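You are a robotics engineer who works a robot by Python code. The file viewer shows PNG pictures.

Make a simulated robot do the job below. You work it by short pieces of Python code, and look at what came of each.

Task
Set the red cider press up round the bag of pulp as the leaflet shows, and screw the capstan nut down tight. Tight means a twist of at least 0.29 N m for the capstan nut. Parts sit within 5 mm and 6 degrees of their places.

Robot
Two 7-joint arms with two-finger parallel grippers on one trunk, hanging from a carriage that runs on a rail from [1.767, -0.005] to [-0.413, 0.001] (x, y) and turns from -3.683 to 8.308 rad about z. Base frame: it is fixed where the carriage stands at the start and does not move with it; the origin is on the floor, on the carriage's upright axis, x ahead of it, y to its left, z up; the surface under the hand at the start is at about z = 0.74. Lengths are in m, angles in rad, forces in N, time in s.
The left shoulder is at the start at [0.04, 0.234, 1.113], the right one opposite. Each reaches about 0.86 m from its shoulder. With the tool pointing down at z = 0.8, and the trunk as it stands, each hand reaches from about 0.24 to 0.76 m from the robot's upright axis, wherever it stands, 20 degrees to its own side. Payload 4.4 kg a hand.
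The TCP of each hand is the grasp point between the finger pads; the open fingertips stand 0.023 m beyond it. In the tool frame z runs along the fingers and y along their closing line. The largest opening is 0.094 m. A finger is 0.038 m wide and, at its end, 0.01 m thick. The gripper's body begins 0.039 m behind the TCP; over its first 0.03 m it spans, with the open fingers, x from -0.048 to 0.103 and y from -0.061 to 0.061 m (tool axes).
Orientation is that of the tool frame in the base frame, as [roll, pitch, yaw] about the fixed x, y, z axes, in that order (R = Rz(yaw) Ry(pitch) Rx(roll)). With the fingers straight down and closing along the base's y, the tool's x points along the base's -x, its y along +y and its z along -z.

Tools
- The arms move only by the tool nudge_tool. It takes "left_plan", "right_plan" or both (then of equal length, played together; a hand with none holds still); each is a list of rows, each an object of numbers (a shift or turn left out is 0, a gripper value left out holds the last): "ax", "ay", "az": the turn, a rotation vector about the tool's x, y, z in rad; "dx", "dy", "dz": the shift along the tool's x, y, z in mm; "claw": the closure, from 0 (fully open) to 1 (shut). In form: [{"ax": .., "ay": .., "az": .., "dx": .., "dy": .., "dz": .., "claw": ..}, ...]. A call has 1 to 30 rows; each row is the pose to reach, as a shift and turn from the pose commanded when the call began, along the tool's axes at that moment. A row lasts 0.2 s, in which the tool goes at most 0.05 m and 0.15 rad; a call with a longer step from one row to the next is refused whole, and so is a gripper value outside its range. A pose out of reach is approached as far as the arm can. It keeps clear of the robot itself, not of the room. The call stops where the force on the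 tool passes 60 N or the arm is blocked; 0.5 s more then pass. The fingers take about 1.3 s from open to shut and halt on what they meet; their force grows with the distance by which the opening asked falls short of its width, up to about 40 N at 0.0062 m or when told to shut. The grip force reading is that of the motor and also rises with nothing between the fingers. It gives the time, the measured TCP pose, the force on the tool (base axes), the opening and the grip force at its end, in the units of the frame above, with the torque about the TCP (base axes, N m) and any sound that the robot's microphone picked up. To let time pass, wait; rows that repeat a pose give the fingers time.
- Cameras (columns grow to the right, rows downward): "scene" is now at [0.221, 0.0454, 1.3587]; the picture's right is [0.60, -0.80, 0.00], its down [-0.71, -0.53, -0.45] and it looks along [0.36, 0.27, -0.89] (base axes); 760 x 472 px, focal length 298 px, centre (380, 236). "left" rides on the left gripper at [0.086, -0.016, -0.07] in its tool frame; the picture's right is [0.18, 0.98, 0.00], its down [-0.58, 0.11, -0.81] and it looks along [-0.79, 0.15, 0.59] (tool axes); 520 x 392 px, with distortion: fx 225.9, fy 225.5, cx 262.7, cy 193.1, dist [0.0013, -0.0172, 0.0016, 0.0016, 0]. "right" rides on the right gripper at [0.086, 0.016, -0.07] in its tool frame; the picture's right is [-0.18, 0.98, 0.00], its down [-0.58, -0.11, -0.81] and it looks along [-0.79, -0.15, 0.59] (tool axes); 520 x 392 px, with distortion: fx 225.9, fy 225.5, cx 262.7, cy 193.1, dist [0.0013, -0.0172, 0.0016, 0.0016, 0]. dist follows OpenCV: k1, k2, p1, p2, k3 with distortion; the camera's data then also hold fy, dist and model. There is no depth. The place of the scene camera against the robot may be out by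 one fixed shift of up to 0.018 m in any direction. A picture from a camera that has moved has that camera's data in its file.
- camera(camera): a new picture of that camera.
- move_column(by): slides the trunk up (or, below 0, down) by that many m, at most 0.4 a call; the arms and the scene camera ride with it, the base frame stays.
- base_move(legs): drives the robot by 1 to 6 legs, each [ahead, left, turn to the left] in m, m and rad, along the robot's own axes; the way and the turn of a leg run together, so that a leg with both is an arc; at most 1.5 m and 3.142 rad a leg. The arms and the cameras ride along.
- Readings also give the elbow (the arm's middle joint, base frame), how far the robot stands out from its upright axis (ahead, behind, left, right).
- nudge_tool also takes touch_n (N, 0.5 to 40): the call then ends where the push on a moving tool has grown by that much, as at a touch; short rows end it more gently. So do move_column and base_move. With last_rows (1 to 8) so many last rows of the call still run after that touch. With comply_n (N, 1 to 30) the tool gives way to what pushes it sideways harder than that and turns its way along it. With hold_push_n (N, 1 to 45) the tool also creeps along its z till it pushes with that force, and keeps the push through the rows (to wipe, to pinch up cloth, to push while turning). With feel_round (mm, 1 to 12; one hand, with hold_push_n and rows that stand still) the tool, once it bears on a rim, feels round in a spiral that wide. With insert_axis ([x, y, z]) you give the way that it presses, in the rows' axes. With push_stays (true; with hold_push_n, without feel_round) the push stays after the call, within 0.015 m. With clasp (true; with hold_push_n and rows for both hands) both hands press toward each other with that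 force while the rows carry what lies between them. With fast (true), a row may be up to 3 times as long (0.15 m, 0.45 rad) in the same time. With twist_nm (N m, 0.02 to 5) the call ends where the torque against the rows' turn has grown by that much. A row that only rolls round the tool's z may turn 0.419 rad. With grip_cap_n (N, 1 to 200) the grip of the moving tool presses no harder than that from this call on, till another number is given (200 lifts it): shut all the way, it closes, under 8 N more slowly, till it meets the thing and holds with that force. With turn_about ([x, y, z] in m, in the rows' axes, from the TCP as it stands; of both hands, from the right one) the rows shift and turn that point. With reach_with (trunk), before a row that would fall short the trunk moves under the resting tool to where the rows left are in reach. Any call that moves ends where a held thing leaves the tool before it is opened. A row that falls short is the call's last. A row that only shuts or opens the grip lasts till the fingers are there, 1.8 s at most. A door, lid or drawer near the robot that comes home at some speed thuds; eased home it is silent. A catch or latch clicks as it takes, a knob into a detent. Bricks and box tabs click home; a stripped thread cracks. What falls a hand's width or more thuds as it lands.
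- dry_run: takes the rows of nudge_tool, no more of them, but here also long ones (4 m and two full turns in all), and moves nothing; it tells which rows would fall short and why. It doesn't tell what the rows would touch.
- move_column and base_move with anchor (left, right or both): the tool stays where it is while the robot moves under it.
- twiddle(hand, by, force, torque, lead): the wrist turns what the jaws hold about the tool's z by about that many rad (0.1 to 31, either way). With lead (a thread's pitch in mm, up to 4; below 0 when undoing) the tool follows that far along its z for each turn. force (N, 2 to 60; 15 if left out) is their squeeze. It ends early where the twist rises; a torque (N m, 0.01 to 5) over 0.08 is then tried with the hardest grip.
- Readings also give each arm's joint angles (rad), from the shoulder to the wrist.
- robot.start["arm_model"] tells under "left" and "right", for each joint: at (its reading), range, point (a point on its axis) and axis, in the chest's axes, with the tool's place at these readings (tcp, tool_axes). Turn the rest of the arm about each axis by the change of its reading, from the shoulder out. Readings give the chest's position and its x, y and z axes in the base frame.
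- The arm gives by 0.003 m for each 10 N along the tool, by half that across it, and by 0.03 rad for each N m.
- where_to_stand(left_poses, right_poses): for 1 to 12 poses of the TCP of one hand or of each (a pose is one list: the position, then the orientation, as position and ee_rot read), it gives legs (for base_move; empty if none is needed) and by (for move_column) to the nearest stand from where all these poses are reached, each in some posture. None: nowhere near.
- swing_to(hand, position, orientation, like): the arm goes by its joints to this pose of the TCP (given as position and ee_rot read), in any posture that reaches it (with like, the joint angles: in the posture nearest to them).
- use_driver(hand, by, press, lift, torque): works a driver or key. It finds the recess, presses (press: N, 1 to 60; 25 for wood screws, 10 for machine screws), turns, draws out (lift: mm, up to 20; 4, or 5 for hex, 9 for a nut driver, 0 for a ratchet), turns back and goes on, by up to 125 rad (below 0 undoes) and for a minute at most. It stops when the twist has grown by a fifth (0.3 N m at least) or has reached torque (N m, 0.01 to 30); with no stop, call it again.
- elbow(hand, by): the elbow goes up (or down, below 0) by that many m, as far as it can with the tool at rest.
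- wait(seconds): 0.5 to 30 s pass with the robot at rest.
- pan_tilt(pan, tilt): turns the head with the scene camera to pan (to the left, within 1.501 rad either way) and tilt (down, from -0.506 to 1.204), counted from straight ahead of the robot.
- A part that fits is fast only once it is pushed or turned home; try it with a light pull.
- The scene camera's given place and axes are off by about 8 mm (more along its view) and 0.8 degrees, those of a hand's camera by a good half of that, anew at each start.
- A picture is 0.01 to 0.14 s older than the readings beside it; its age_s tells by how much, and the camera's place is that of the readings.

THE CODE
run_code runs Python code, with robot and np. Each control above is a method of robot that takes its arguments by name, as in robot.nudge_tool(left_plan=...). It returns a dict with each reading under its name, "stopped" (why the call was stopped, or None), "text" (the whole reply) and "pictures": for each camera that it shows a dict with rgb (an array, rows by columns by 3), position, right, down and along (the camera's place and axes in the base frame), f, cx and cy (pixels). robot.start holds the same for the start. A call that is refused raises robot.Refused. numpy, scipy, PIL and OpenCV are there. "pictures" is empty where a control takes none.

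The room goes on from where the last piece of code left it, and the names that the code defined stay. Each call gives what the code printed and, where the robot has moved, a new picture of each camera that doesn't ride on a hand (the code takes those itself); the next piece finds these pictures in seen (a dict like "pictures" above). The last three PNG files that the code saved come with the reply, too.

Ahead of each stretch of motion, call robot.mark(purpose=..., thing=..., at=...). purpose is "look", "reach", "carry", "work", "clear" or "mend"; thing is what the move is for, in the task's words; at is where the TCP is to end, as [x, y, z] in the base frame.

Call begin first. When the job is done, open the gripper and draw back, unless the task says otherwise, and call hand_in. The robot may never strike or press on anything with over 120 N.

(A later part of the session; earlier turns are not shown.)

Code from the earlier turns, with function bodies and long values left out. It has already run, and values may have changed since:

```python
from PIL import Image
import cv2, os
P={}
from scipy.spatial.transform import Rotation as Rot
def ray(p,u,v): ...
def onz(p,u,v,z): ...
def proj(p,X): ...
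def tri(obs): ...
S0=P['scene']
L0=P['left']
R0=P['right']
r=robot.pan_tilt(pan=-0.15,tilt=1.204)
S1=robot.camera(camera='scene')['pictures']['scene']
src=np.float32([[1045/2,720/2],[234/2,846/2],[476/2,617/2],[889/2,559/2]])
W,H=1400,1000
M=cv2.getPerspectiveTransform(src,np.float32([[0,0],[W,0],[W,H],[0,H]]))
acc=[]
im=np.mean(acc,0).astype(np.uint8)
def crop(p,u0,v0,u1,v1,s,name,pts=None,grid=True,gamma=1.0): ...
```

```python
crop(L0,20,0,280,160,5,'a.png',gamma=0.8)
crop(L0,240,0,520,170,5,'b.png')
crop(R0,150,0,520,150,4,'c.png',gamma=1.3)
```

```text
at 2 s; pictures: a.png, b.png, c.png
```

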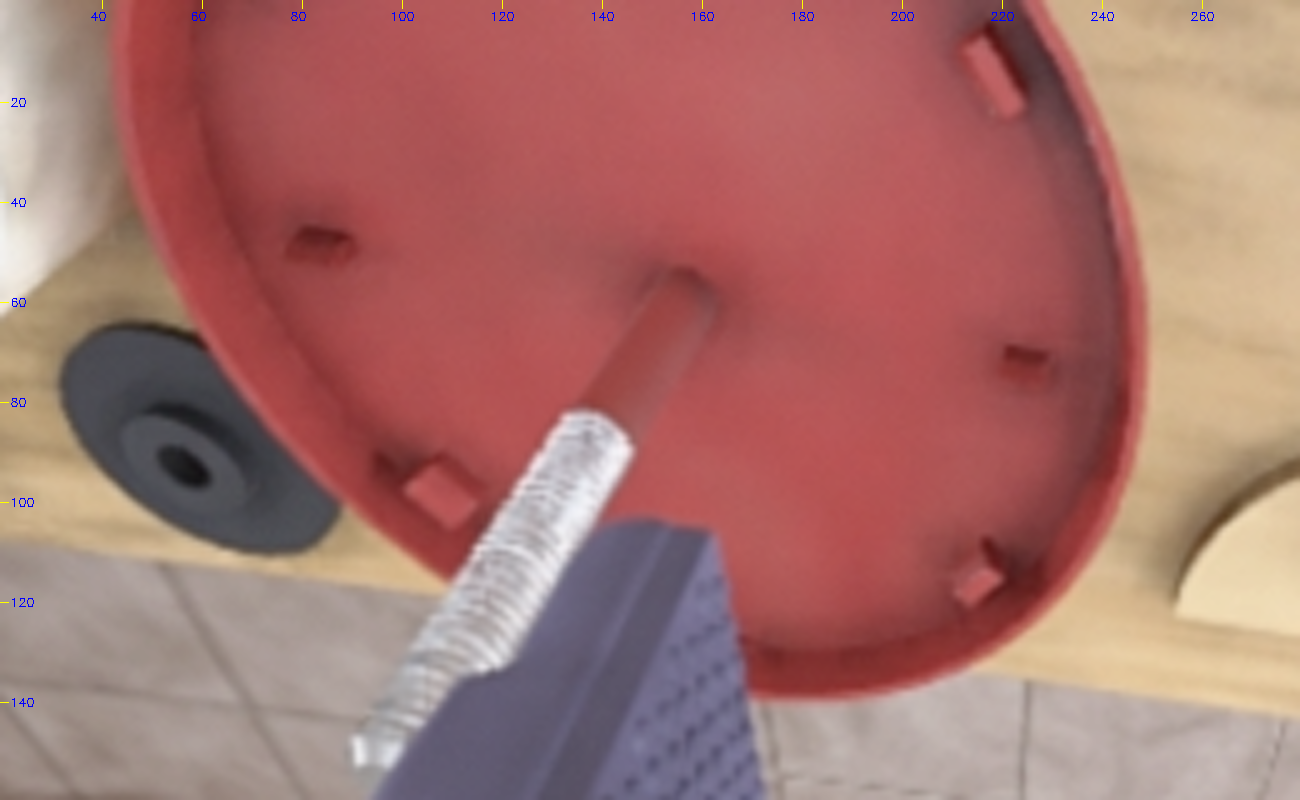

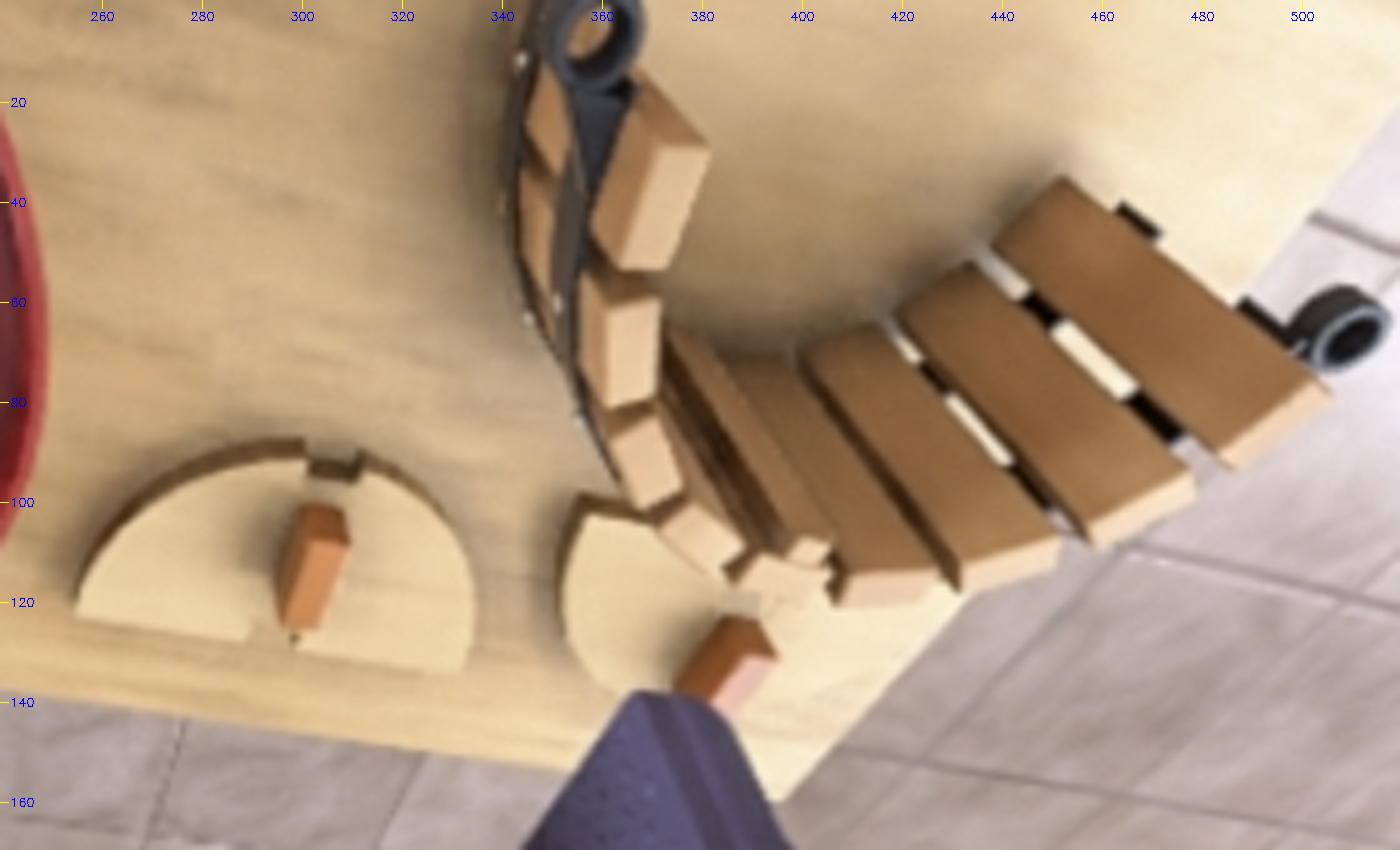

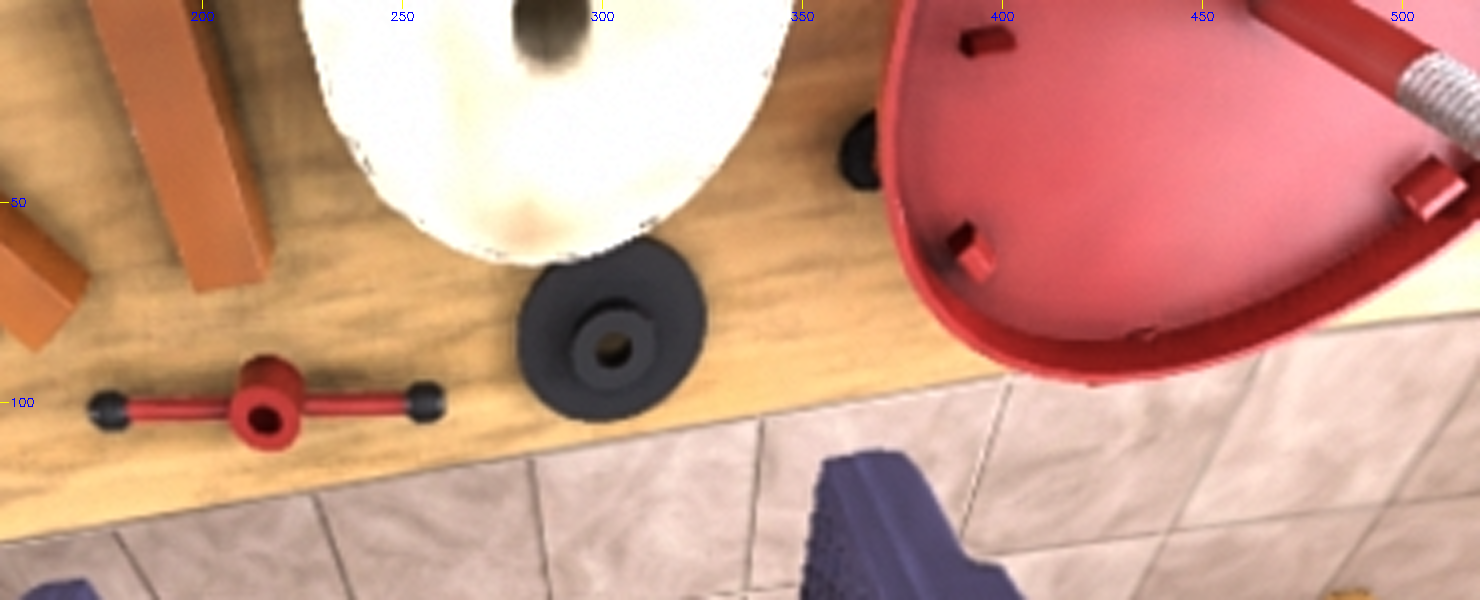

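```python
from scipy.optimize import least_squares
V={'S0':('scene',S0),'S1':('scene',S1),'L0':('left',L0),'R0':('right',R0)}
OBS={}
def add(view,u0,v0,s,**kw):
    for k,(x,y) in kw.items():
        OBS.setdefault(k,{})[view]=(u0+x/s-0.5,v0+y/s-0.5)
add('S0',270,110,6,wash=(1083,664),spb=(450,510),spt=(377,105),ths=(422,378),ribm=(654,625),ribp=(258,365),lugpm=(742,470),lugmp=(143,497),lugmm=(503,750),bagh=(938,915))
add('S1',80,160,5,wash=(1095,147),spb=(520,406),spt=(73,153),ths=(382,328),ribm=(748,365),ribp=(240,430),lugpm=(725,203),lugmp=(232,605),lugmm=(718,540),bagh=(1118,394))
add('L0',20,0,5,wash=(182,467),spb=(682,292),ths=(598,440),ribm=(315,258),ribp=(1025,372),lugpm=(436,503),lugmp=(990,78),lugpp=(977,586))
add('R0',150,0,4,wash=(614,349),ribm=(992,45),lugpm=(978,265),lugpp=(1442,198),nuth=(265,419),nutm=(109,410),nutp=(425,401),bagh=(551,22))
add('S0',90,80,6,eyeA1=(835,514),eyeA2=(507,234),tc=(1000,50),pin1=(632,945),pin2=(768,985),eyeB1=(661,650),eyeB2=(275,395))
add('L0',240,0,5,eyeA1=(597,38),eyeA2=(1350,335),tc=(778,800))
add('S0',0,0,2,nuth=(1042,523),nutm=(1104,579),nutp=(978,480),lf1=(461,571))
add('S1',0,0,2,nuth=(749,357),nutm=(819,365),nutp=(679,362),lf1=(234,846))
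CAL={c:np.zeros(6) for c in ['scene','left','right']}
def corr(p,c):
    B=np.c_[p['right'],p['down'],p['along']]
    q=dict(p); q['position']=p['position']+B@c[:3]
    B2=B@Rot.from_rotvec(c[3:]).as_matrix()
    q['right'],q['down'],q['along']=B2[:,0],B2[:,1],B2[:,2]
    return q
def C(v): return corr(V[v][1],CAL[V[v][0]])
PTS={}
def ba(zfix={},verbose=True,viewsig=(0.0007,0.002)):
    names=[k for k in OBS if len(OBS[k])>=2]
    views=sorted({v for k in names for v in OBS[k]})
    X0=[tri([(C(v),*uv) for v,uv in OBS[k].items()])[0] for k in names]
    cams=['scene','left','right']
    x0=np.r_[np.concatenate([CAL[c] for c in cams]),np.zeros(6*len(views)),np.concatenate(X0)]
    sig={'scene':np.array([.007,.007,.01,.01,.01,.01]),'left':np.array([.003,.003,.005,.006,.006,.006]),'right':np.array([.003,.003,.005,.006,.006,.006])}
    n0=18+6*len(views)
    byv={v:([i for i,k in enumerate(names) if v in OBS[k]],np.array([OBS[k][v] for k in names if v in OBS[k]])) for v in views}
    def f(x,parts=False):
        cal={c:x[6*i:6*i+6] for i,c in enumerate(cams)}
        X=x[n0:].reshape(-1,3); out=[]; R={}
        for j,v in enumerate(views):
            dv=x[18+6*j:24+6*j]
            q=corr(V[v][1],cal[V[v][0]]+dv); idx,uv=byv[v]
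            e=proj(q,X[idx])-uv; R[v]=dict(zip([names[i] for i in idx],e))
            out+= [e.ravel()/0.6, dv/np.r_[[viewsig[0]]*3,[viewsig[1]]*3]]
        for c in cams: out.append(cal[c]/sig[c])
        for k,z in zfix.items(): out.append([(X[names.index(k),2]-z)/0.001])
        return R if parts else np.concatenate(out)
    s=least_squares(f,x0,loss='soft_l1',f_scale=2.0,x_scale=0.01)
    for i,c in enumerate(cams): CAL[c]=s.x[6*i:6*i+6]
    R=f(s.x,True)
    for i,k in enumerate(names):
        PTS[k]=s.x[n0+3*i:n0+3*i+3]
        if verbose: print(k,PTS[k],{v:np.round(R[v][k],1).tolist() for v in OBS[k]})
    print(CAL,s.cost)
    return {v:s.x[18+6*j:24+6*j] for j,v in enumerate(views)}
dv=ba()
```

```text
wash [0.5883 0.1266 0.7664] {'S0': [-0.1, -0.1], 'S1': [-0.1, 0.0], 'L0': [0.0, -0.2], 'R0': [-0.2, 0.1]}
spb [0.4726 0.3368 0.8168] {'S0': [0.2, 0.2], 'S1': [-0.2, 0.4], 'L0': [-0.0, 0.2]}
spt [0.4704 0.3338 1.01  ] {'S0': [0.1, -0.2], 'S1': [0.0, 0.2]}
ths [0.4737 0.338  0.8906] {'S0': [0.8, -0.2], 'S1': [-0.3, 0.0], 'L0': [0.1, -0.3]}
ribm [0.4736 0.2456 0.8266] {'S0': [-0.5, -0.1], 'S1': [0.4, -0.0], 'L0': [-0.0, -0.2], 'R0': [0.1, 0.4]}
ribp [0.4728 0.4317 0.8275] {'S0': [-0.4, 0.5], 'S1': [0.1, 0.0], 'L0': [-0.1, 0.4]}
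lugpm [0.5423 0.256  0.8317] {'S0': [0.3, 0.3], 'S1': [-0.0, -0.1], 'L0': [0.0, 0.5], 'R0': [0.1, -0.4]}
lugmp [0.404  0.4206 0.8311] {'S0': [0.1, 0.0], 'S1': [-0.1, -0.1], 'L0': [0.0, -0.1]}
lugmm [0.4099 0.2605 0.8133] {'S0': [0.1, -0.2], 'S1': [0.0, 0.2]}
bagh [0.4427 0.1073 0.8272] {'S0': [-0.1, -0.2], 'S1': [0.3, -0.2], 'R0': [0.0, -0.1]}
lugpp [0.5423 0.42   0.8314] {'L0': [-0.0, -0.1], 'R0': [0.0, 0.1]}
nuth [ 0.5854 -0.0441  0.7776] {'R0': [0.0, 0.0], 'S0': [0.2, -0.0], 'S1': [-0.1, 0.2]}
nutm [ 0.5709 -0.1216  0.7691] {'R0': [-0.0, 0.1], 'S0': [-0.2, 0.3], 'S1': [-0.0, -0.4]}
nutp [0.5956 0.0337 0.7693] {'R0': [-0.1, -0.1], 'S0': [-0.2, -0.3], 'S1': [0.2, -0.0]}
eyeA1 [0.3633 0.568  0.8527] {'S0': [0.1, -0.1], 'L0': [0.0, -0.1]}
eyeA2 [0.38   0.7989 0.8431] {'S0': [-0.2, 0.2], 'L0': [-0.1, 0.1]}
tc [0.6451 0.8503 0.749 ] {'S0': [0.0, -0.2], 'L0': [-0.0, -0.2]}
lf1 [0.1971 0.2557 1.012 ] {'S0': [-0.2, 0.3], 'S1': [-0.1, -0.3]}
{'scene': array([-0.0018,  0.0033,  0.0022,  0.0048, -0.0044, -0.0078]), 'left': array([-0.0006,  0.0007,  0.0052, -0.0018, -0.0042, -0.0008]), 'right': array([ 0.0027, -0.    , -0.007 ,  0.0014,  0.002 ,  0.003 ])} 9.464437317791017
at 2 s; pictures: none, as the robot has not moved
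```

```python
from scipy.interpolate import PchipInterpolator, CubicSpline
AM=robot.start['arm_model']
ST={'r':r}
def upd(r):
    ST['r']=r; return r
def pose(h,r=None):
    r=r or ST['r']
    return np.array(r[h+'_position'],float),Rot.from_euler('xyz',r[h+'_ee_rot'])
def fk(h,q,chest=None):
    m=AM[h]; R=np.eye(3); t=np.zeros(3); pts=[];axs=[]
    for i in range(7):
        p=R@np.array(m['point'][i])+t; a=R@np.array(m['axis'][i]); a/=np.linalg.norm(a)
        pts.append(p);axs.append(a)
        Ri=Rot.from_rotvec(a*(q[i]-m['at'][i])).as_matrix()
        R=Ri@R; t=Ri@(t-p)+p
    tcp=R@np.array(m['tcp'])+t; Rt=R@np.array(m['tool_axes']).T
    if chest is None: chest=(np.array(ST['r']['chest position']),np.array(ST['r']['chest axes']).T)
    c,Rc=chest
    return Rc@tcp+c,Rc@Rt,np.array(pts)@Rc.T+c,np.array(axs)@Rc.T
def chest_at(x,head,z): return (np.array([x,0,z]),Rot.from_euler('z',head).as_matrix())
def ik(h,p,R,q0,chest=None):
    lo,hi=np.array(AM[h]['range']).T; q0=np.clip(q0,lo+1e-3,hi-1e-3)
    def f(q):
        t,Rt,_,_=fk(h,q,chest)
        return np.r_[(t-p)*100,Rot.from_matrix(R.as_matrix().T@Rt).as_rotvec()*30,(q-q0)*0.1]
    s=least_squares(f,q0,bounds=(lo,hi)); e=f(s.x)
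    return s.x,np.linalg.norm(e[:3])*10,np.linalg.norm(e[3:6])/30
def ori(xdir_deg,tilt_deg=0,side_deg=0):
    # tool pointing down, tool x (camera side) toward the given compass angle; tilt leans the finger tips toward tool -x
    a=np.radians(xdir_deg); x=np.array([np.cos(a),np.sin(a),0]); z=np.array([0,0,-1.]); y=np.cross(z,x)
    return Rot.from_matrix(np.c_[x,y,z])*Rot.from_euler('y',-np.radians(tilt_deg))*Rot.from_euler('x',np.radians(side_deg))
CMD={}
def cmd(h):
    p,R=pose(h)
    if h in CMD:
        pc,Rc=CMD[h]
        if np.linalg.norm(pc-p)<0.004 and (Rc.inv()*R).magnitude()<0.02: return pc,Rc
    return p,R
def sample(h,wps,n=None,v=0.04,w=0.12,ease=True):
    # wps: list of (pos,rot or None,claw or None); smooth path from the present pose
    p0,R0=cmd(h); Ps=[p0];Rs=[R0];Cs=[None]
    for wp in wps:
        Ps.append(np.array(wp[0],float)); Rs.append(wp[1] if wp[1] is not None else Rs[-1]); Cs.append(wp[2] if len(wp)>2 else None)
    d=[max(np.linalg.norm(Ps[i+1]-Ps[i])/v,(Rs[i].inv()*Rs[i+1]).magnitude()/w,0.3) for i in range(len(wps))]
    s=np.r_[0,np.cumsum(d)]
    fp=PchipInterpolator(s,np.array(Ps))
    if n is None: n=int(min(30,np.ceil(s[-1]+(2 if ease else 0))))
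    k=np.arange(1,n+1)/n
    if ease and n>=4:
        sp=np.ones(n); sp[0]=sp[-1]=0.35; sp[1]=sp[-2]=0.75; k=np.cumsum(sp)/sp.sum()
    out=[]
    for si in k*s[-1]:
        i=min(np.searchsorted(s,si-1e-9)-1,len(wps)-1); i=max(i,0); a=(si-s[i])/(s[i+1]-s[i])
        R=Rs[i]*Rot.from_rotvec(a*(Rs[i].inv()*Rs[i+1]).as_rotvec())
        out.append((fp(si),R,Cs[i+1]))
    return out
def rows(h,smp,about=None):
    p0,R0=cmd(h); out=[]; prev=np.zeros(3)
    for p,R,c in smp:
        d=R0.inv().apply(p-p0)*1000; a=(R0.inv()*R).as_rotvec()
        n=np.linalg.norm(a)
        if n>1e-6:
            alt=a*(n-2*np.pi)/n
            if np.linalg.norm(alt-prev)<np.linalg.norm(a-prev): a=alt
        prev=a
        row=dict(dx=float(d[0]),dy=float(d[1]),dz=float(d[2]),ax=float(a[0]),ay=float(a[1]),az=float(a[2]))
        if c is not None: row['claw']=float(c)
        out.append(row)
    return out
def show(r,hs=('left','right')):
    print('t',r.get('time'),'stopped:',r['stopped'],'| chest',r['chest position'],r['robot x, y, heading'])
    for h in hs:
        p,R=pose(h,r); M=R.as_matrix()
        print(' ',h,p,'xdir %.1f'%np.degrees(np.arctan2(M[1,0],M[0,0])),'z',np.round(M[:,2],3),'F',r[h+'_ft_force'],'T',r[h+'_ft_torque'],'gap',r[h+'_finger_gap'],r[h+'_grasp_force'],'\n     q',r[h+'_joint angles'],'elb',r[h+'_elbow'])
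    known=('time','left_','right_','trunk','robot x','stands','chest','head pan')
    ex=[l for l in r['text'].split('\n') if not l.startswith(known)]
    if ex: print('  ',ex)
def go(left=None,right=None,n=None,v=0.04,w=0.12,dry=False,ease=True,**kw):
    W={h:x for h,x in (('left',left),('right',right)) if x}
    if n is None: n=max(len(sample(h,x,None,v,w,ease)) for h,x in W.items())
    S={h:sample(h,x,n,v,w,ease) for h,x in W.items()}
    pl={h+'_plan':rows(h,S[h]) for h in W}
    if dry:
        print(n,robot.dry_run(**pl)['text']); return S
    r=upd(robot.nudge_tool(**pl,**kw))
    for h in W:
        if r['stopped']: CMD.pop(h,None)
        else: CMD[h]=S[h][-1][:2]
    show(r,tuple(W)); return r
def snap(c,name,s=2,navg=1):
    ps=[robot.camera(camera=c)['pictures'][c] for i in range(navg)]
    p=dict(ps[-1]); p['rgb']=np.mean([q['rgb'] for q in ps],0).round().astype(np.uint8)
    if c!='scene': p['tool']=pose(c)
    V[name]=(c,p)
    if s: crop(p,0,0,p['rgb'].shape[1],p['rgb'].shape[0],s,name+'.png')
    return p
for h in ['left','right']:
    print(fk(h,r[h+'_joint angles'])[0],r[h+'_position'])
# rim and bag circles
def circ(c,rad,z,n=60,a0=0,a1=360):
    a=np.radians(np.linspace(a0,a1,n)); return np.c_[c[0]+rad*np.cos(a),c[1]+rad*np.sin(a),np.full(n,z)]
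X=np.r_[circ((0.473,0.337),0.127,0.843),circ((0.443,0.107),0.072,0.825),circ((0.443,0.107),0.072,0.745)]
crop(S0,270,110,490,320,6,'a.png',pts=proj(C('S0'),X))
crop(L0,20,0,280,160,5,'b.png',pts=proj(C('L0'),X))
crop(R0,150,0,520,150,4,'c.png',pts=proj(C('R0'),X))
```

```text
[0.3916 0.475  1.083 ] [0.3911, 0.473, 1.0835]
[0.4424 0.0728 1.1081] [0.4433, 0.0713, 1.1079]
at 2 s; pictures: a.png, b.png, c.png
```

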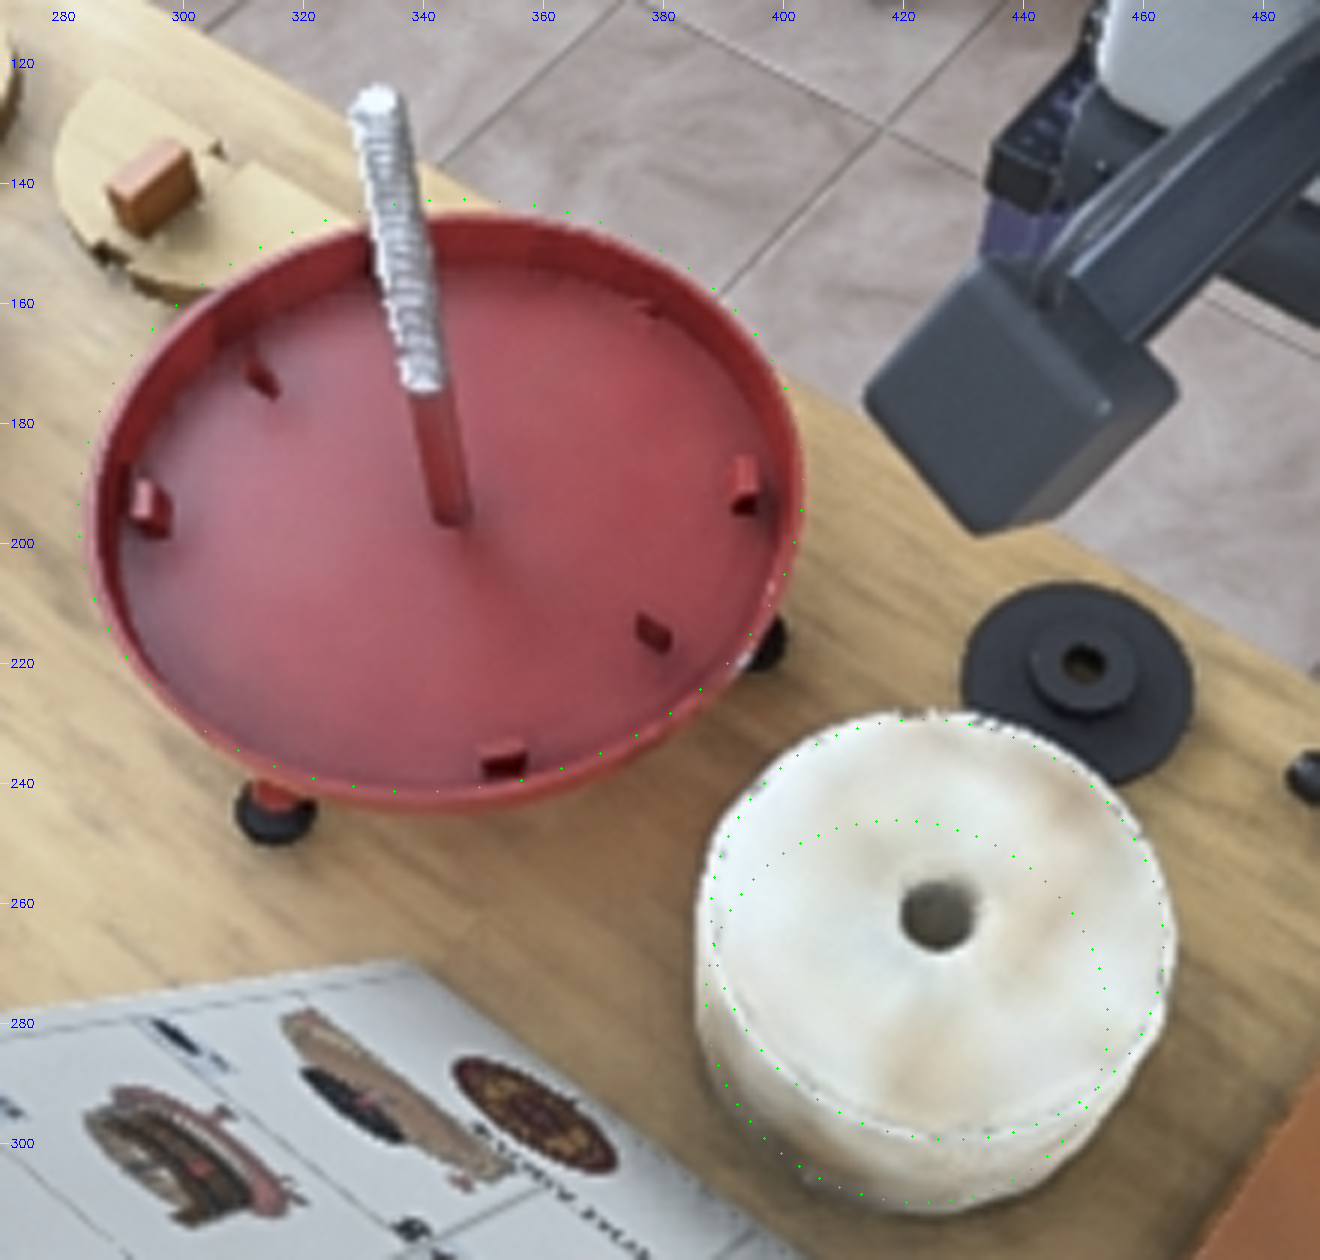

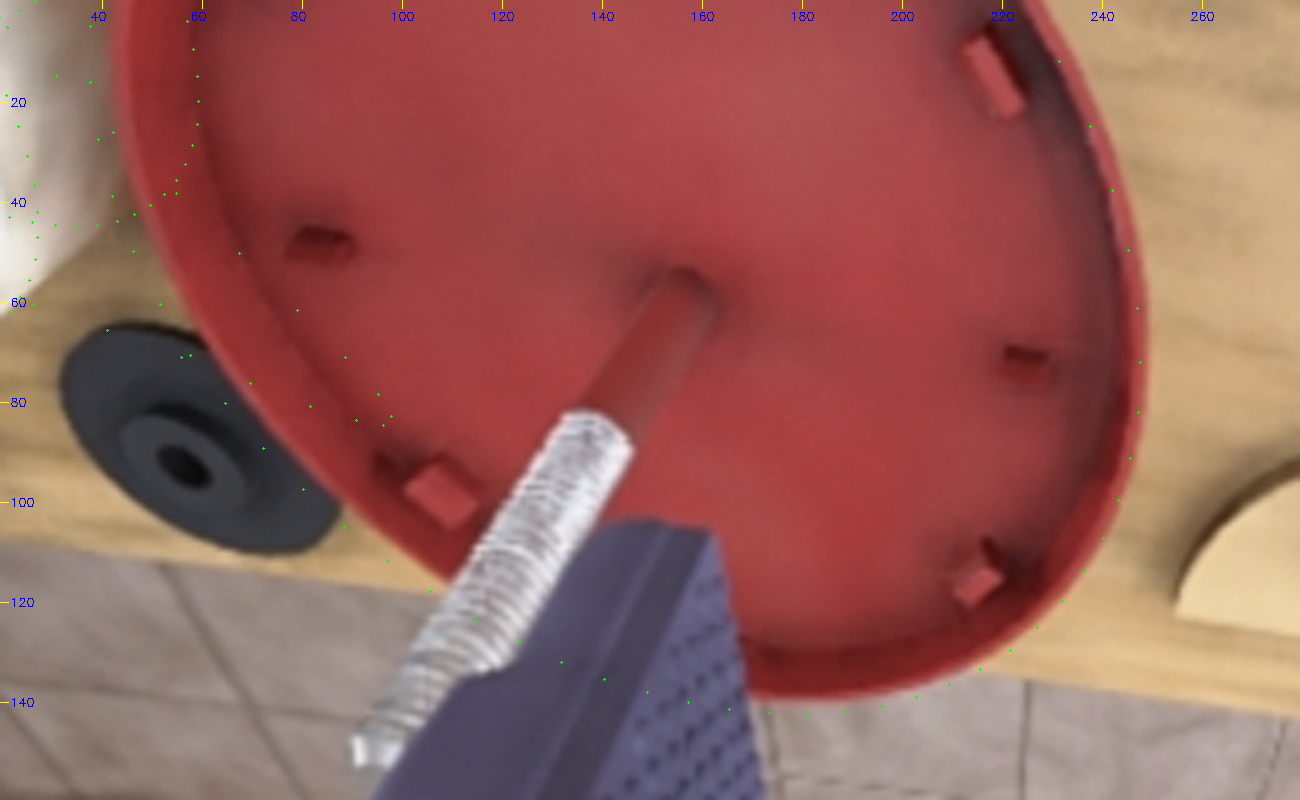

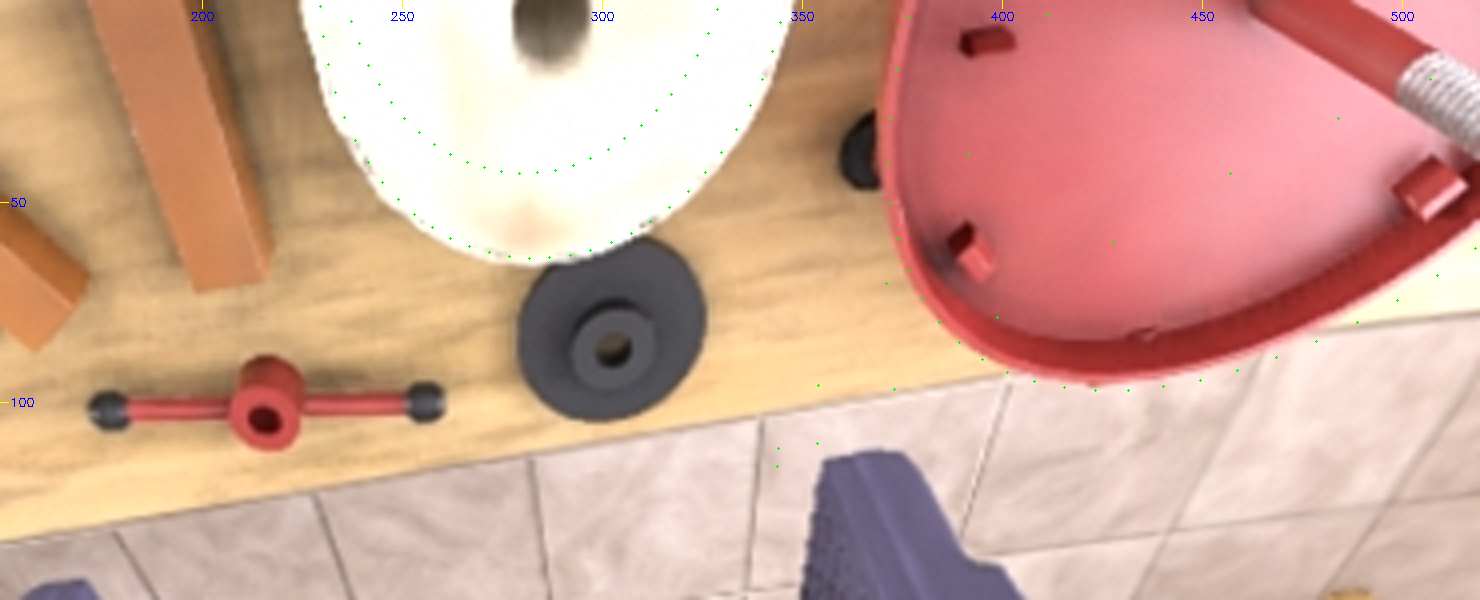

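```python
robot.mark(purpose="look",thing="leaflet",at=[0.36,0.06,0.935])
r=upd(robot.move_column(by=0.12,anchor='both')); show(r)
Rv=ori(360,30)
pv=np.array([0.47,0.04,0.955])-Rv.apply([0.086,0.016,-0.07]); print(pv)
wp=[((0.42,0.06,1.04),ori(270,8),None),(pv,Rv,None)]
S=go(right=wp,dry=True,w=0.135)
q=np.array(r['right_joint angles'])
for p,R,c in S['right'][::4]+[S['right'][-1]]:
    q,e1,e2=ik('right',p,R,q); pts=fk('right',q)[2]; print(p,q,round(e1,1),pts[3],pts[5])
```

```text
t 3.9 stopped: None | chest [-0.0012, 0.0009, 1.2312] [-0.0016, -0.0021, -0.001]
  left [0.3912 0.4742 1.0825] xdir 180.0 z [-0.001  0.001 -1.   ] F [-0.2, -0.6, 0.0] T [-0.01, 0.0, 0.02] gap 0.094 0.2 
     q [0.963, 1.496, -0.895, 2.025, 1.564, -1.653, 0.515] elb [0.0943, 0.6048, 1.2207]
  right [0.4428 0.0714 1.1064] xdir 179.9 z [-0.    -0.001 -1.   ] F [0.9, 0.5, -1.0] T [0.01, 0.0, 0.0] gap 0.0938 0.0 
     q [1.4, 0.098, -1.272, 1.714, 1.436, -1.871, 1.569] elb [0.4103, -0.2408, 1.1799]
[0.3605 0.056  0.9374]
26 every row is in reach
[0.4426 0.071  1.1049] [ 1.3987  0.1024 -1.2752  1.7167  1.432  -1.8645  1.5243] 0.0 [ 0.4104 -0.2419  1.1758] [0.4421 0.0705 1.2669]
[0.4384 0.0665 1.0873] [ 1.3822  0.1427 -1.3108  1.7739  1.402  -1.7885  1.047 ] 0.0 [ 0.4086 -0.2568  1.1688] [0.4341 0.0593 1.249 ]
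[0.4301 0.0626 1.0648] [ 1.3566  0.1849 -1.351   1.8296  1.3801 -1.6994  0.5387] 0.0 [ 0.4054 -0.2723  1.1584] [0.4259 0.047  1.226 ]
[0.4197 0.0599 1.0393] [ 1.3256  0.2199 -1.3938  1.8658  1.3738 -1.6119  0.0219] 0.0 [ 0.4012 -0.2851  1.1462] [0.4204 0.037  1.1996]
[0.4052 0.0581 1.0099] [ 1.245   0.2417 -1.3855  1.8243  1.4856 -1.5595 -0.5439] 0.0 [ 0.3921 -0.2932  1.1179] [0.4358 0.0273 1.166 ]
[0.3852 0.0566 0.976 ] [ 1.1718  0.2211 -1.4026  1.751   1.591  -1.5957 -1.0984] 0.0 [ 0.3837 -0.2855  1.0914] [0.445  0.034  1.1249]
[0.3627 0.056  0.9408] [ 1.1184  0.1712 -1.4532  1.6707  1.6461 -1.6774 -1.5909] 0.0 [ 0.377  -0.2666  1.0709] [0.4424 0.0537 1.0819]
[0.3605 0.056  0.9374] [ 1.1143  0.1654 -1.4599  1.6632  1.6485 -1.6858 -1.6355] 0.0 [ 0.3765 -0.2644  1.0692] [0.4414 0.056  1.0777]
at 4 s; pictures: scene
```

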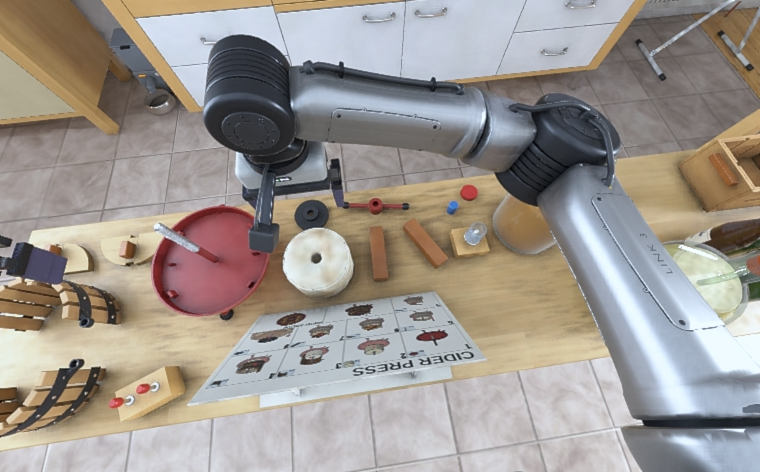

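```python
S2=snap('scene','S2',s=0,navg=3)
R1=snap('right','R1',s=0)
crop(S1,480,40,720,280,5,'a.png')
crop(S2,460,60,700,300,5,'b.png')
crop(R1,0,0,260,260,4,'c.png')
for u,v in [(512,200),(530,226),(555,237),(578,231)]: print(onz(C('S1'),u,v,0.745))
for z in [0.9,0.95,1.0,1.05,1.1]: print(z,onz(C('S1'),665,108,z))
```

```text
[ 0.5042 -0.3507  0.745 ]
[ 0.4361 -0.3707  0.745 ]
[ 0.4034 -0.4161  0.745 ]
[ 0.4099 -0.4709  0.745 ]
0.9 [ 0.5862 -0.6176  0.9   ]
0.95 [ 0.5457 -0.5495  0.95  ]
1.0 [ 0.5053 -0.4815  1.    ]
1.05 [ 0.4648 -0.4135  1.05  ]
1.1 [ 0.4243 -0.3454  1.1   ]
at 4 s; pictures: a.png, b.png, c.png
```

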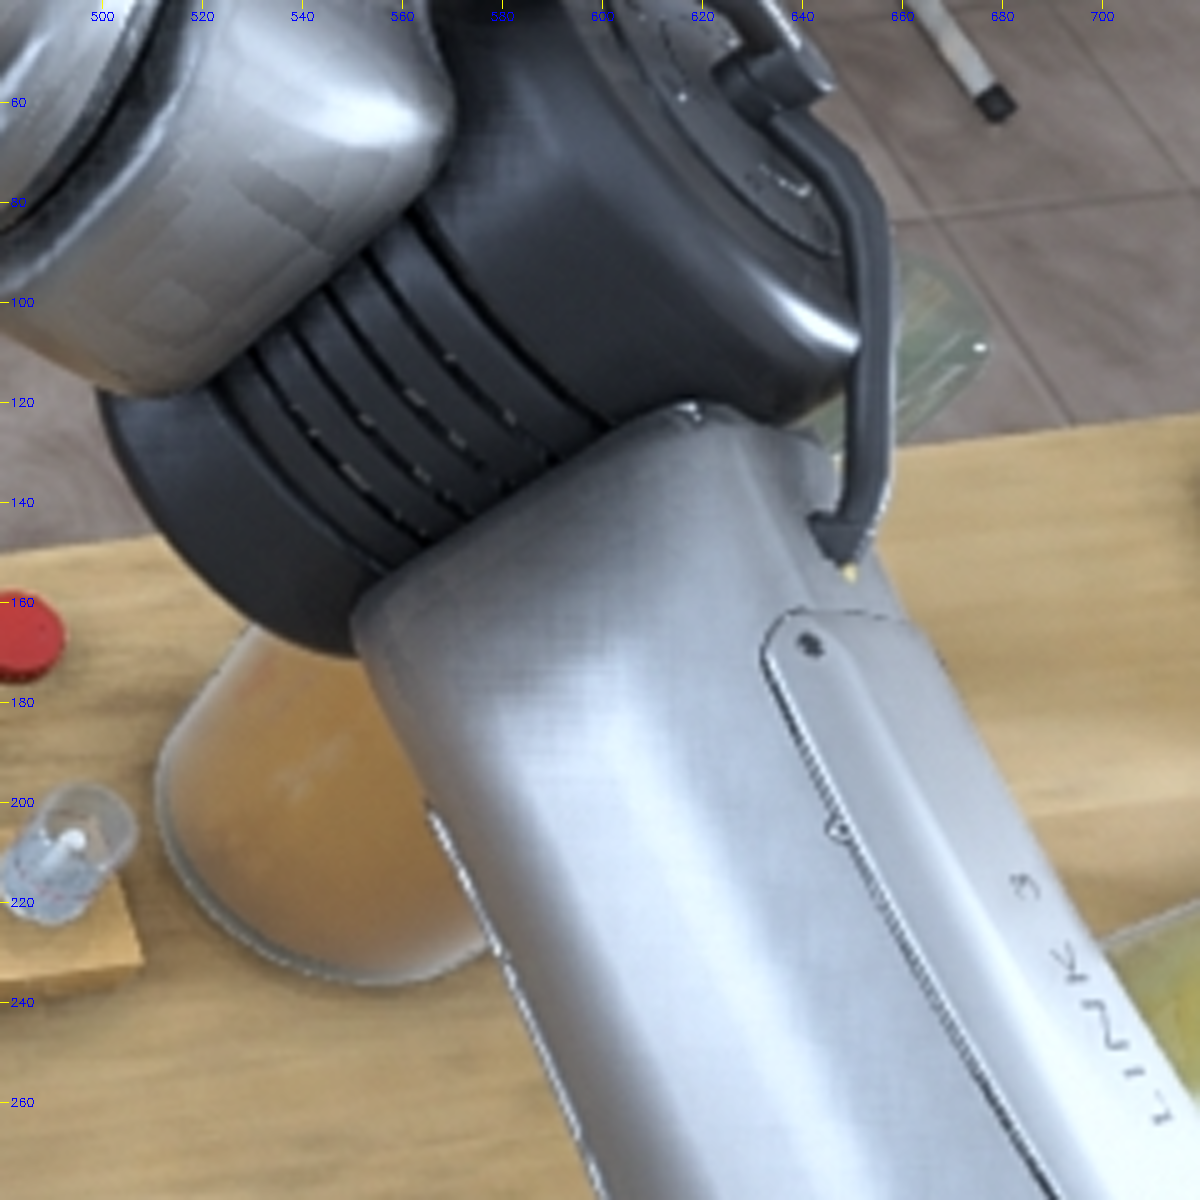

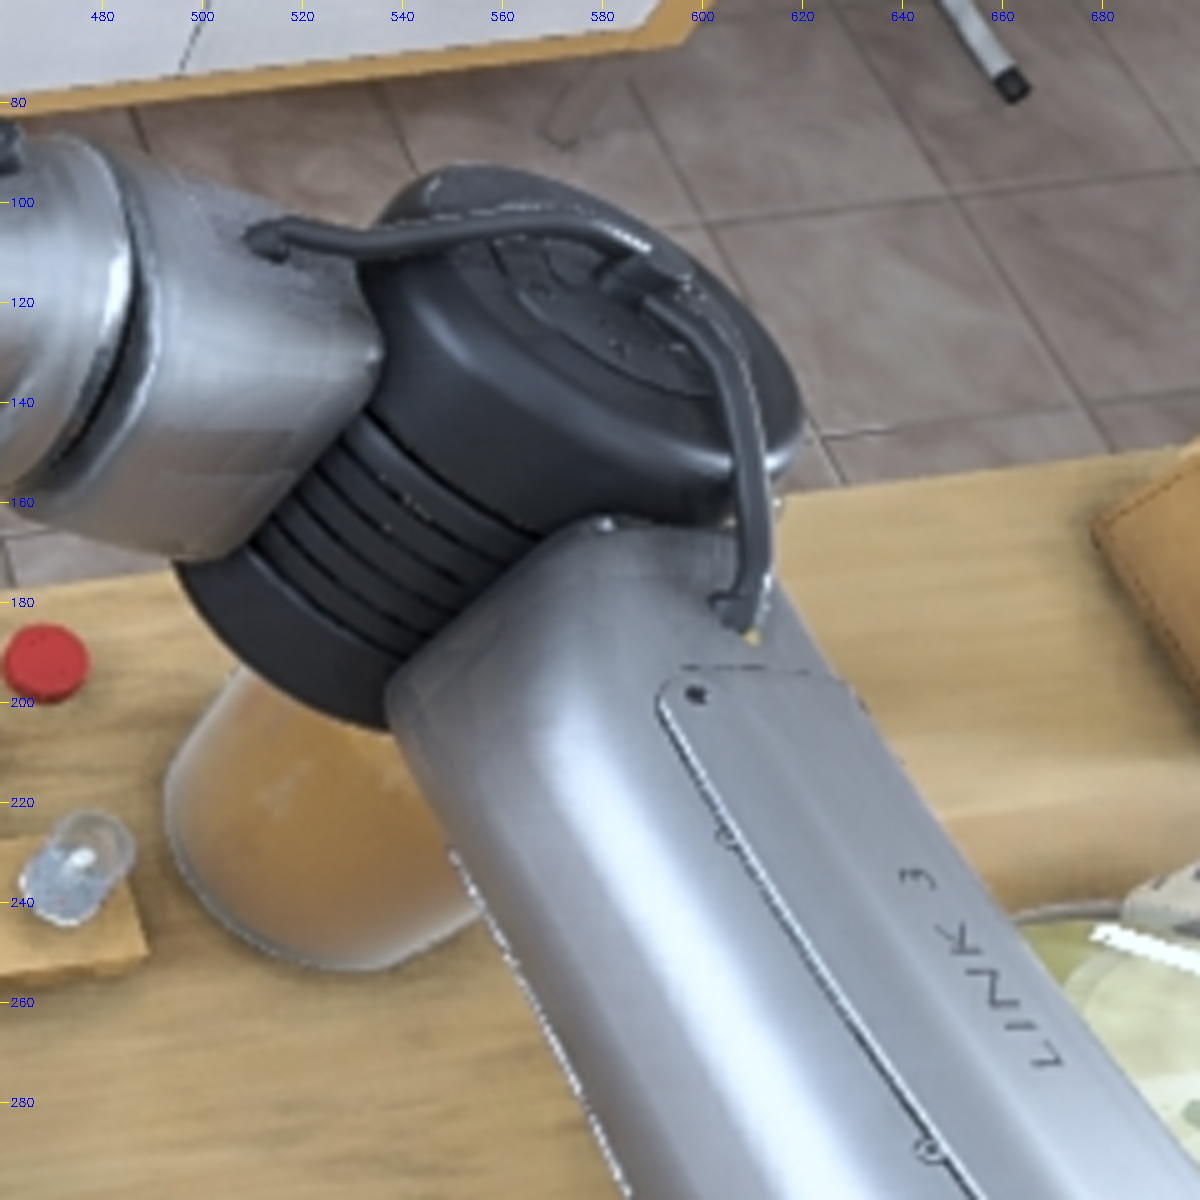

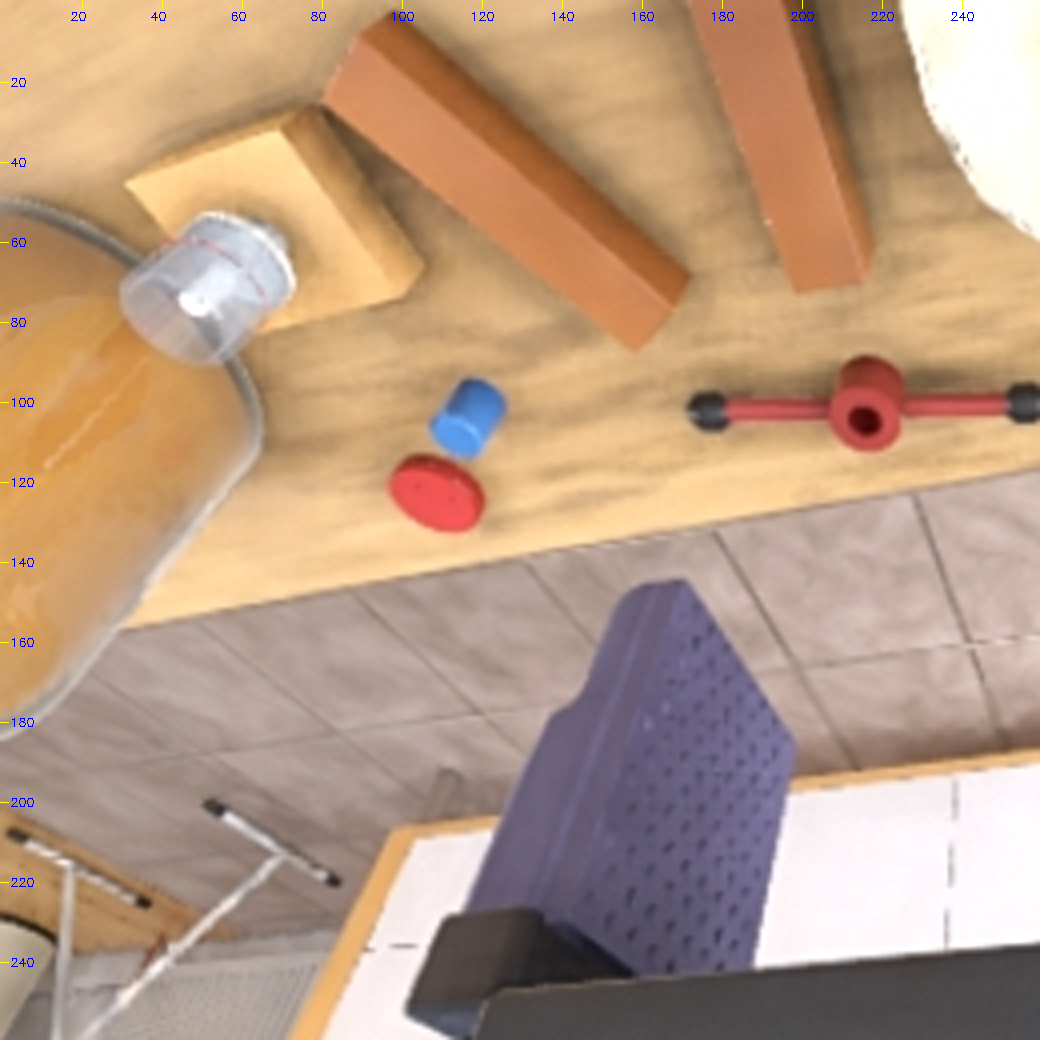

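```python
r=go(right=wp,w=0.135)
R2=snap('right','R2',s=3,navg=4)
Image.fromarray(R2['rgb'][::-1,::-1]).resize((1560,1176),Image.LANCZOS).save('R2.png')
```

```text
t 9.3 stopped: None | chest [-0.0002, 0.0007, 1.2345] [-0.0016, -0.0021, -0.001]
  right [0.3587 0.0565 0.938 ] xdir 0.2 z [-0.496 -0.006 -0.868] F [0.1, 0.4, -0.2] T [-0.02, -0.01, 0.03] gap 0.0938 0.1 
     q [1.178, 0.168, -1.543, 1.667, 1.7, -1.611, -1.641] elb [0.3887, -0.2654, 1.0925]
   ["right joints allow a turn about the tool's z of: [5.236, -1.222]"]
at 9 s; pictures: scene, R2.png
```

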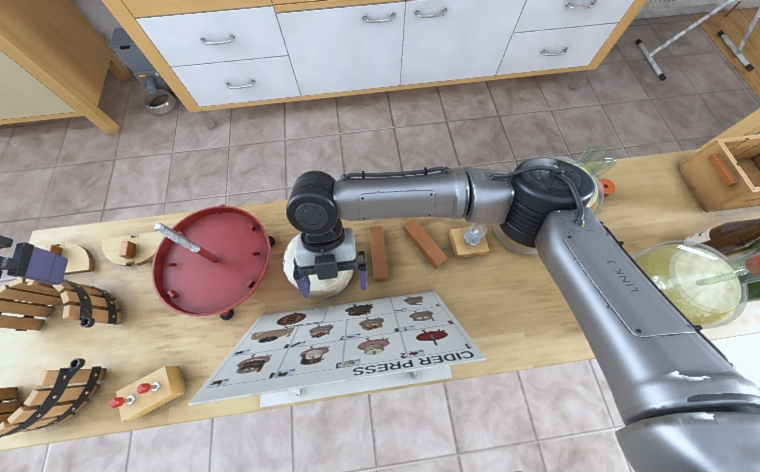

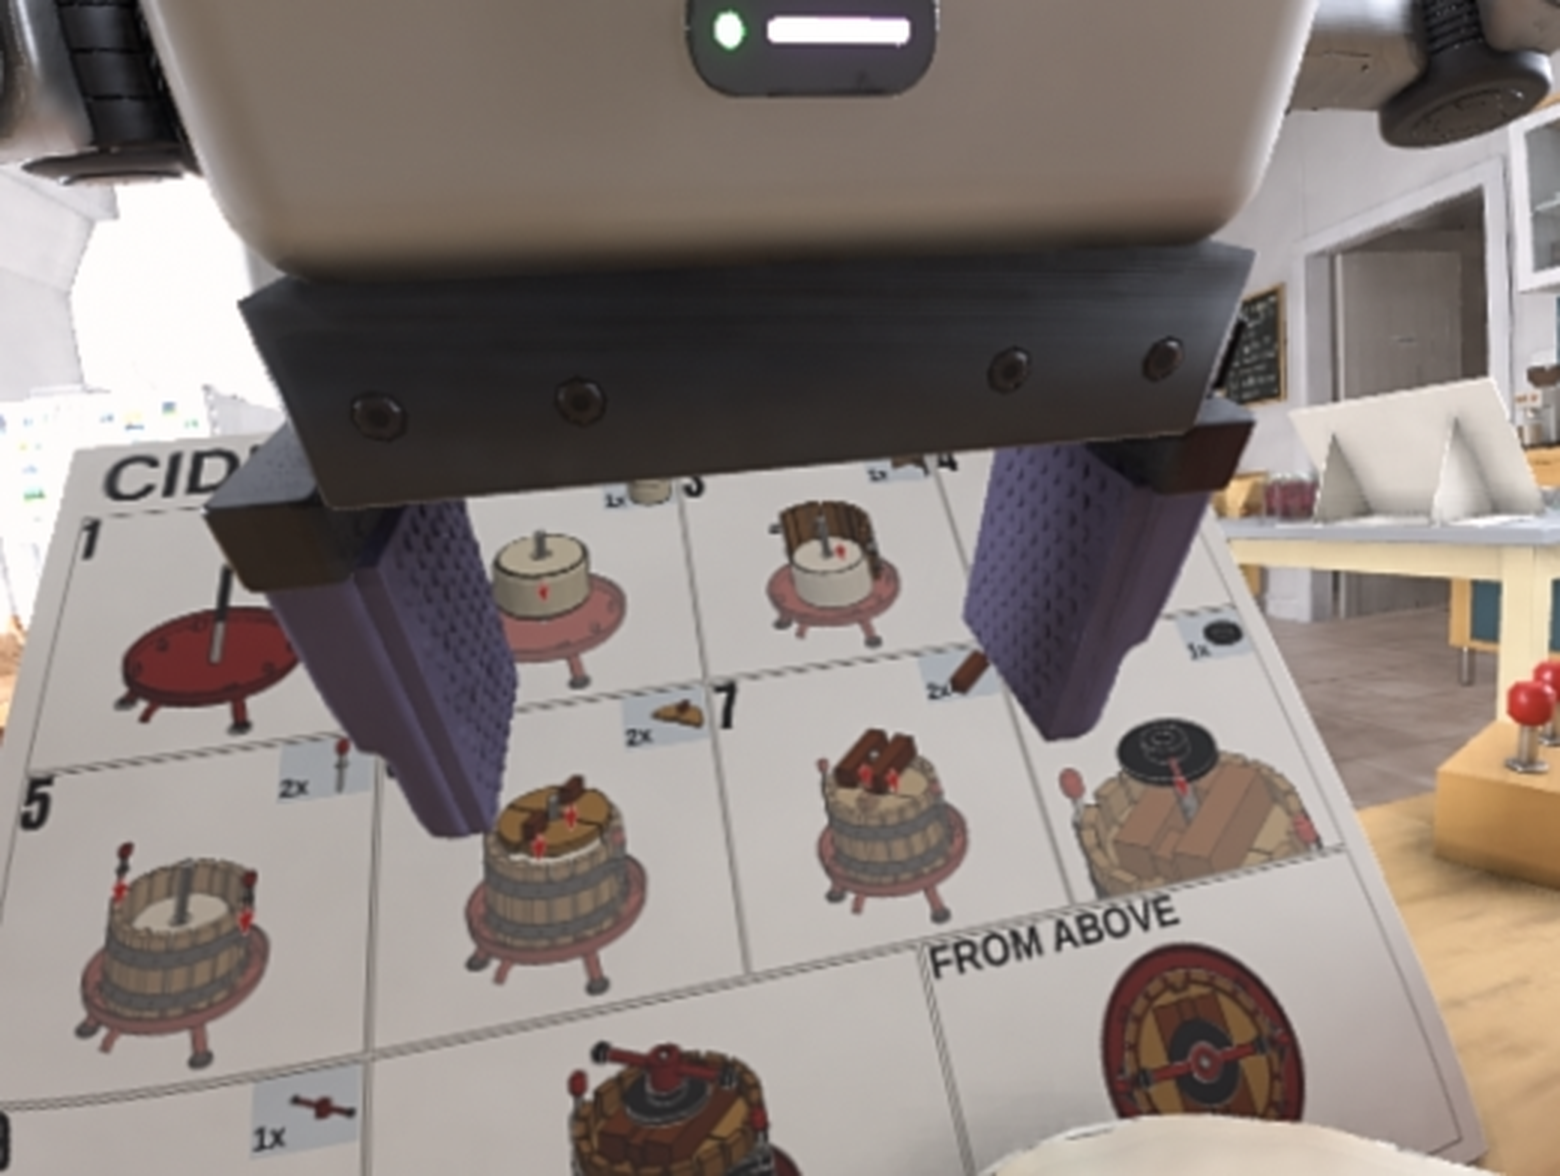

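```python
def rectify(p,src,dst,size):
    K=np.array([[p['f'],0,p['cx']],[0,p['fy'],p['cy']],[0,0,1]])
    und=cv2.undistortPoints(np.array([src],float),K,np.array(p['dist'],float))[0]
    Hm=cv2.findHomography(np.array(dst,float),und)[0]
    xx,yy=np.meshgrid(np.arange(size[0]),np.arange(size[1]))
    q=np.stack([xx,yy,np.ones_like(xx)],-1).reshape(-1,3)@Hm.T; q=q/q[:,2:]
    uv=proj(dict(p,position=np.zeros(3),right=np.array([1.,0,0]),down=np.array([0,1.,0]),along=np.array([0,0,1.])),q).reshape(size[1],size[0],2).astype(np.float32)
    return cv2.remap(p['rgb'],uv[...,0],uv[...,1],cv2.INTER_LANCZOS4)
fl=lambda x,y:(519.5-x/3,391.5-y/3)
src=[fl(78,518),fl(24,776),fl(372,1055),fl(748,972),fl(1345,846),fl(707,682)]
dst=np.array([(30,110),(30,403),(368,698),(706,698),(1384,698),(706,403)])*2.5
im=rectify(R2,src,dst,(3500,2500))
im=np.clip(255*(im/190.)**0.8,0,255).astype(np.uint8)
Image.fromarray(im[1000:2500,2100:3500]).save('a.png')
Image.fromarray(im[1000:2300,900:2600]).save('b.png')
Image.fromarray(np.hstack([im[1000:1750,50:900],im[270:1020,1750:2600]])).save('c.png')
```

```text
Traceback (most recent call last):
  File "code11", line 13, in <module>
    im=rectify(R2,src,dst,(3500,2500))
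  File "code11", line 5, in rectify
    Hm=cv2.findHomography(np.array(dst,float),und)[0]
       ~~~~~~~~~~~~~~~~~~^^^^^^^^^^^^^^^^^^^^^^^^^
cv2.error: OpenCV(4.12.0) /io/opencv/modules/calib3d/src/fundam.cpp:390: error: (-28:Unknown error code -28) The input arrays should have at least 4 corresponding point sets to calculate Homography in function 'findHomography'
at 9 s; pictures: none, as the robot has not moved
```

```python
def rectify(p,src,dst,size):
    K=np.array([[p['f'],0,p['cx']],[0,p['fy'],p['cy']],[0,0,1]])
    und=cv2.undistortPoints(np.array(src,float).reshape(-1,1,2),K,np.array(p['dist'],float)).reshape(-1,2)
    Hm=cv2.findHomography(np.array(dst,float),und)[0]
    xx,yy=np.meshgrid(np.arange(size[0]),np.arange(size[1]))
    q=np.stack([xx,yy,np.ones_like(xx)],-1).reshape(-1,3)@Hm.T; q=q/q[:,2:]
    uv=proj(dict(p,position=np.zeros(3),right=np.array([1.,0,0]),down=np.array([0,1.,0]),along=np.array([0,0,1.])),q).reshape(size[1],size[0],2).astype(np.float32)
    return cv2.remap(p['rgb'],uv[...,0],uv[...,1],cv2.INTER_LANCZOS4)
im=rectify(R2,src,dst,(3500,2500))
im=np.clip(255*(im/190.)**0.8,0,255).astype(np.uint8)
Image.fromarray(im[1000:2500,2100:3500]).save('a.png')
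Image.fromarray(im[1000:2300,900:2600]).save('b.png')
Image.fromarray(np.hstack([im[1000:1750,50:900],im[270:1020,1750:2600]])).save('c.png')
```

```text
at 9 s; pictures: a.png, b.png, c.png
```

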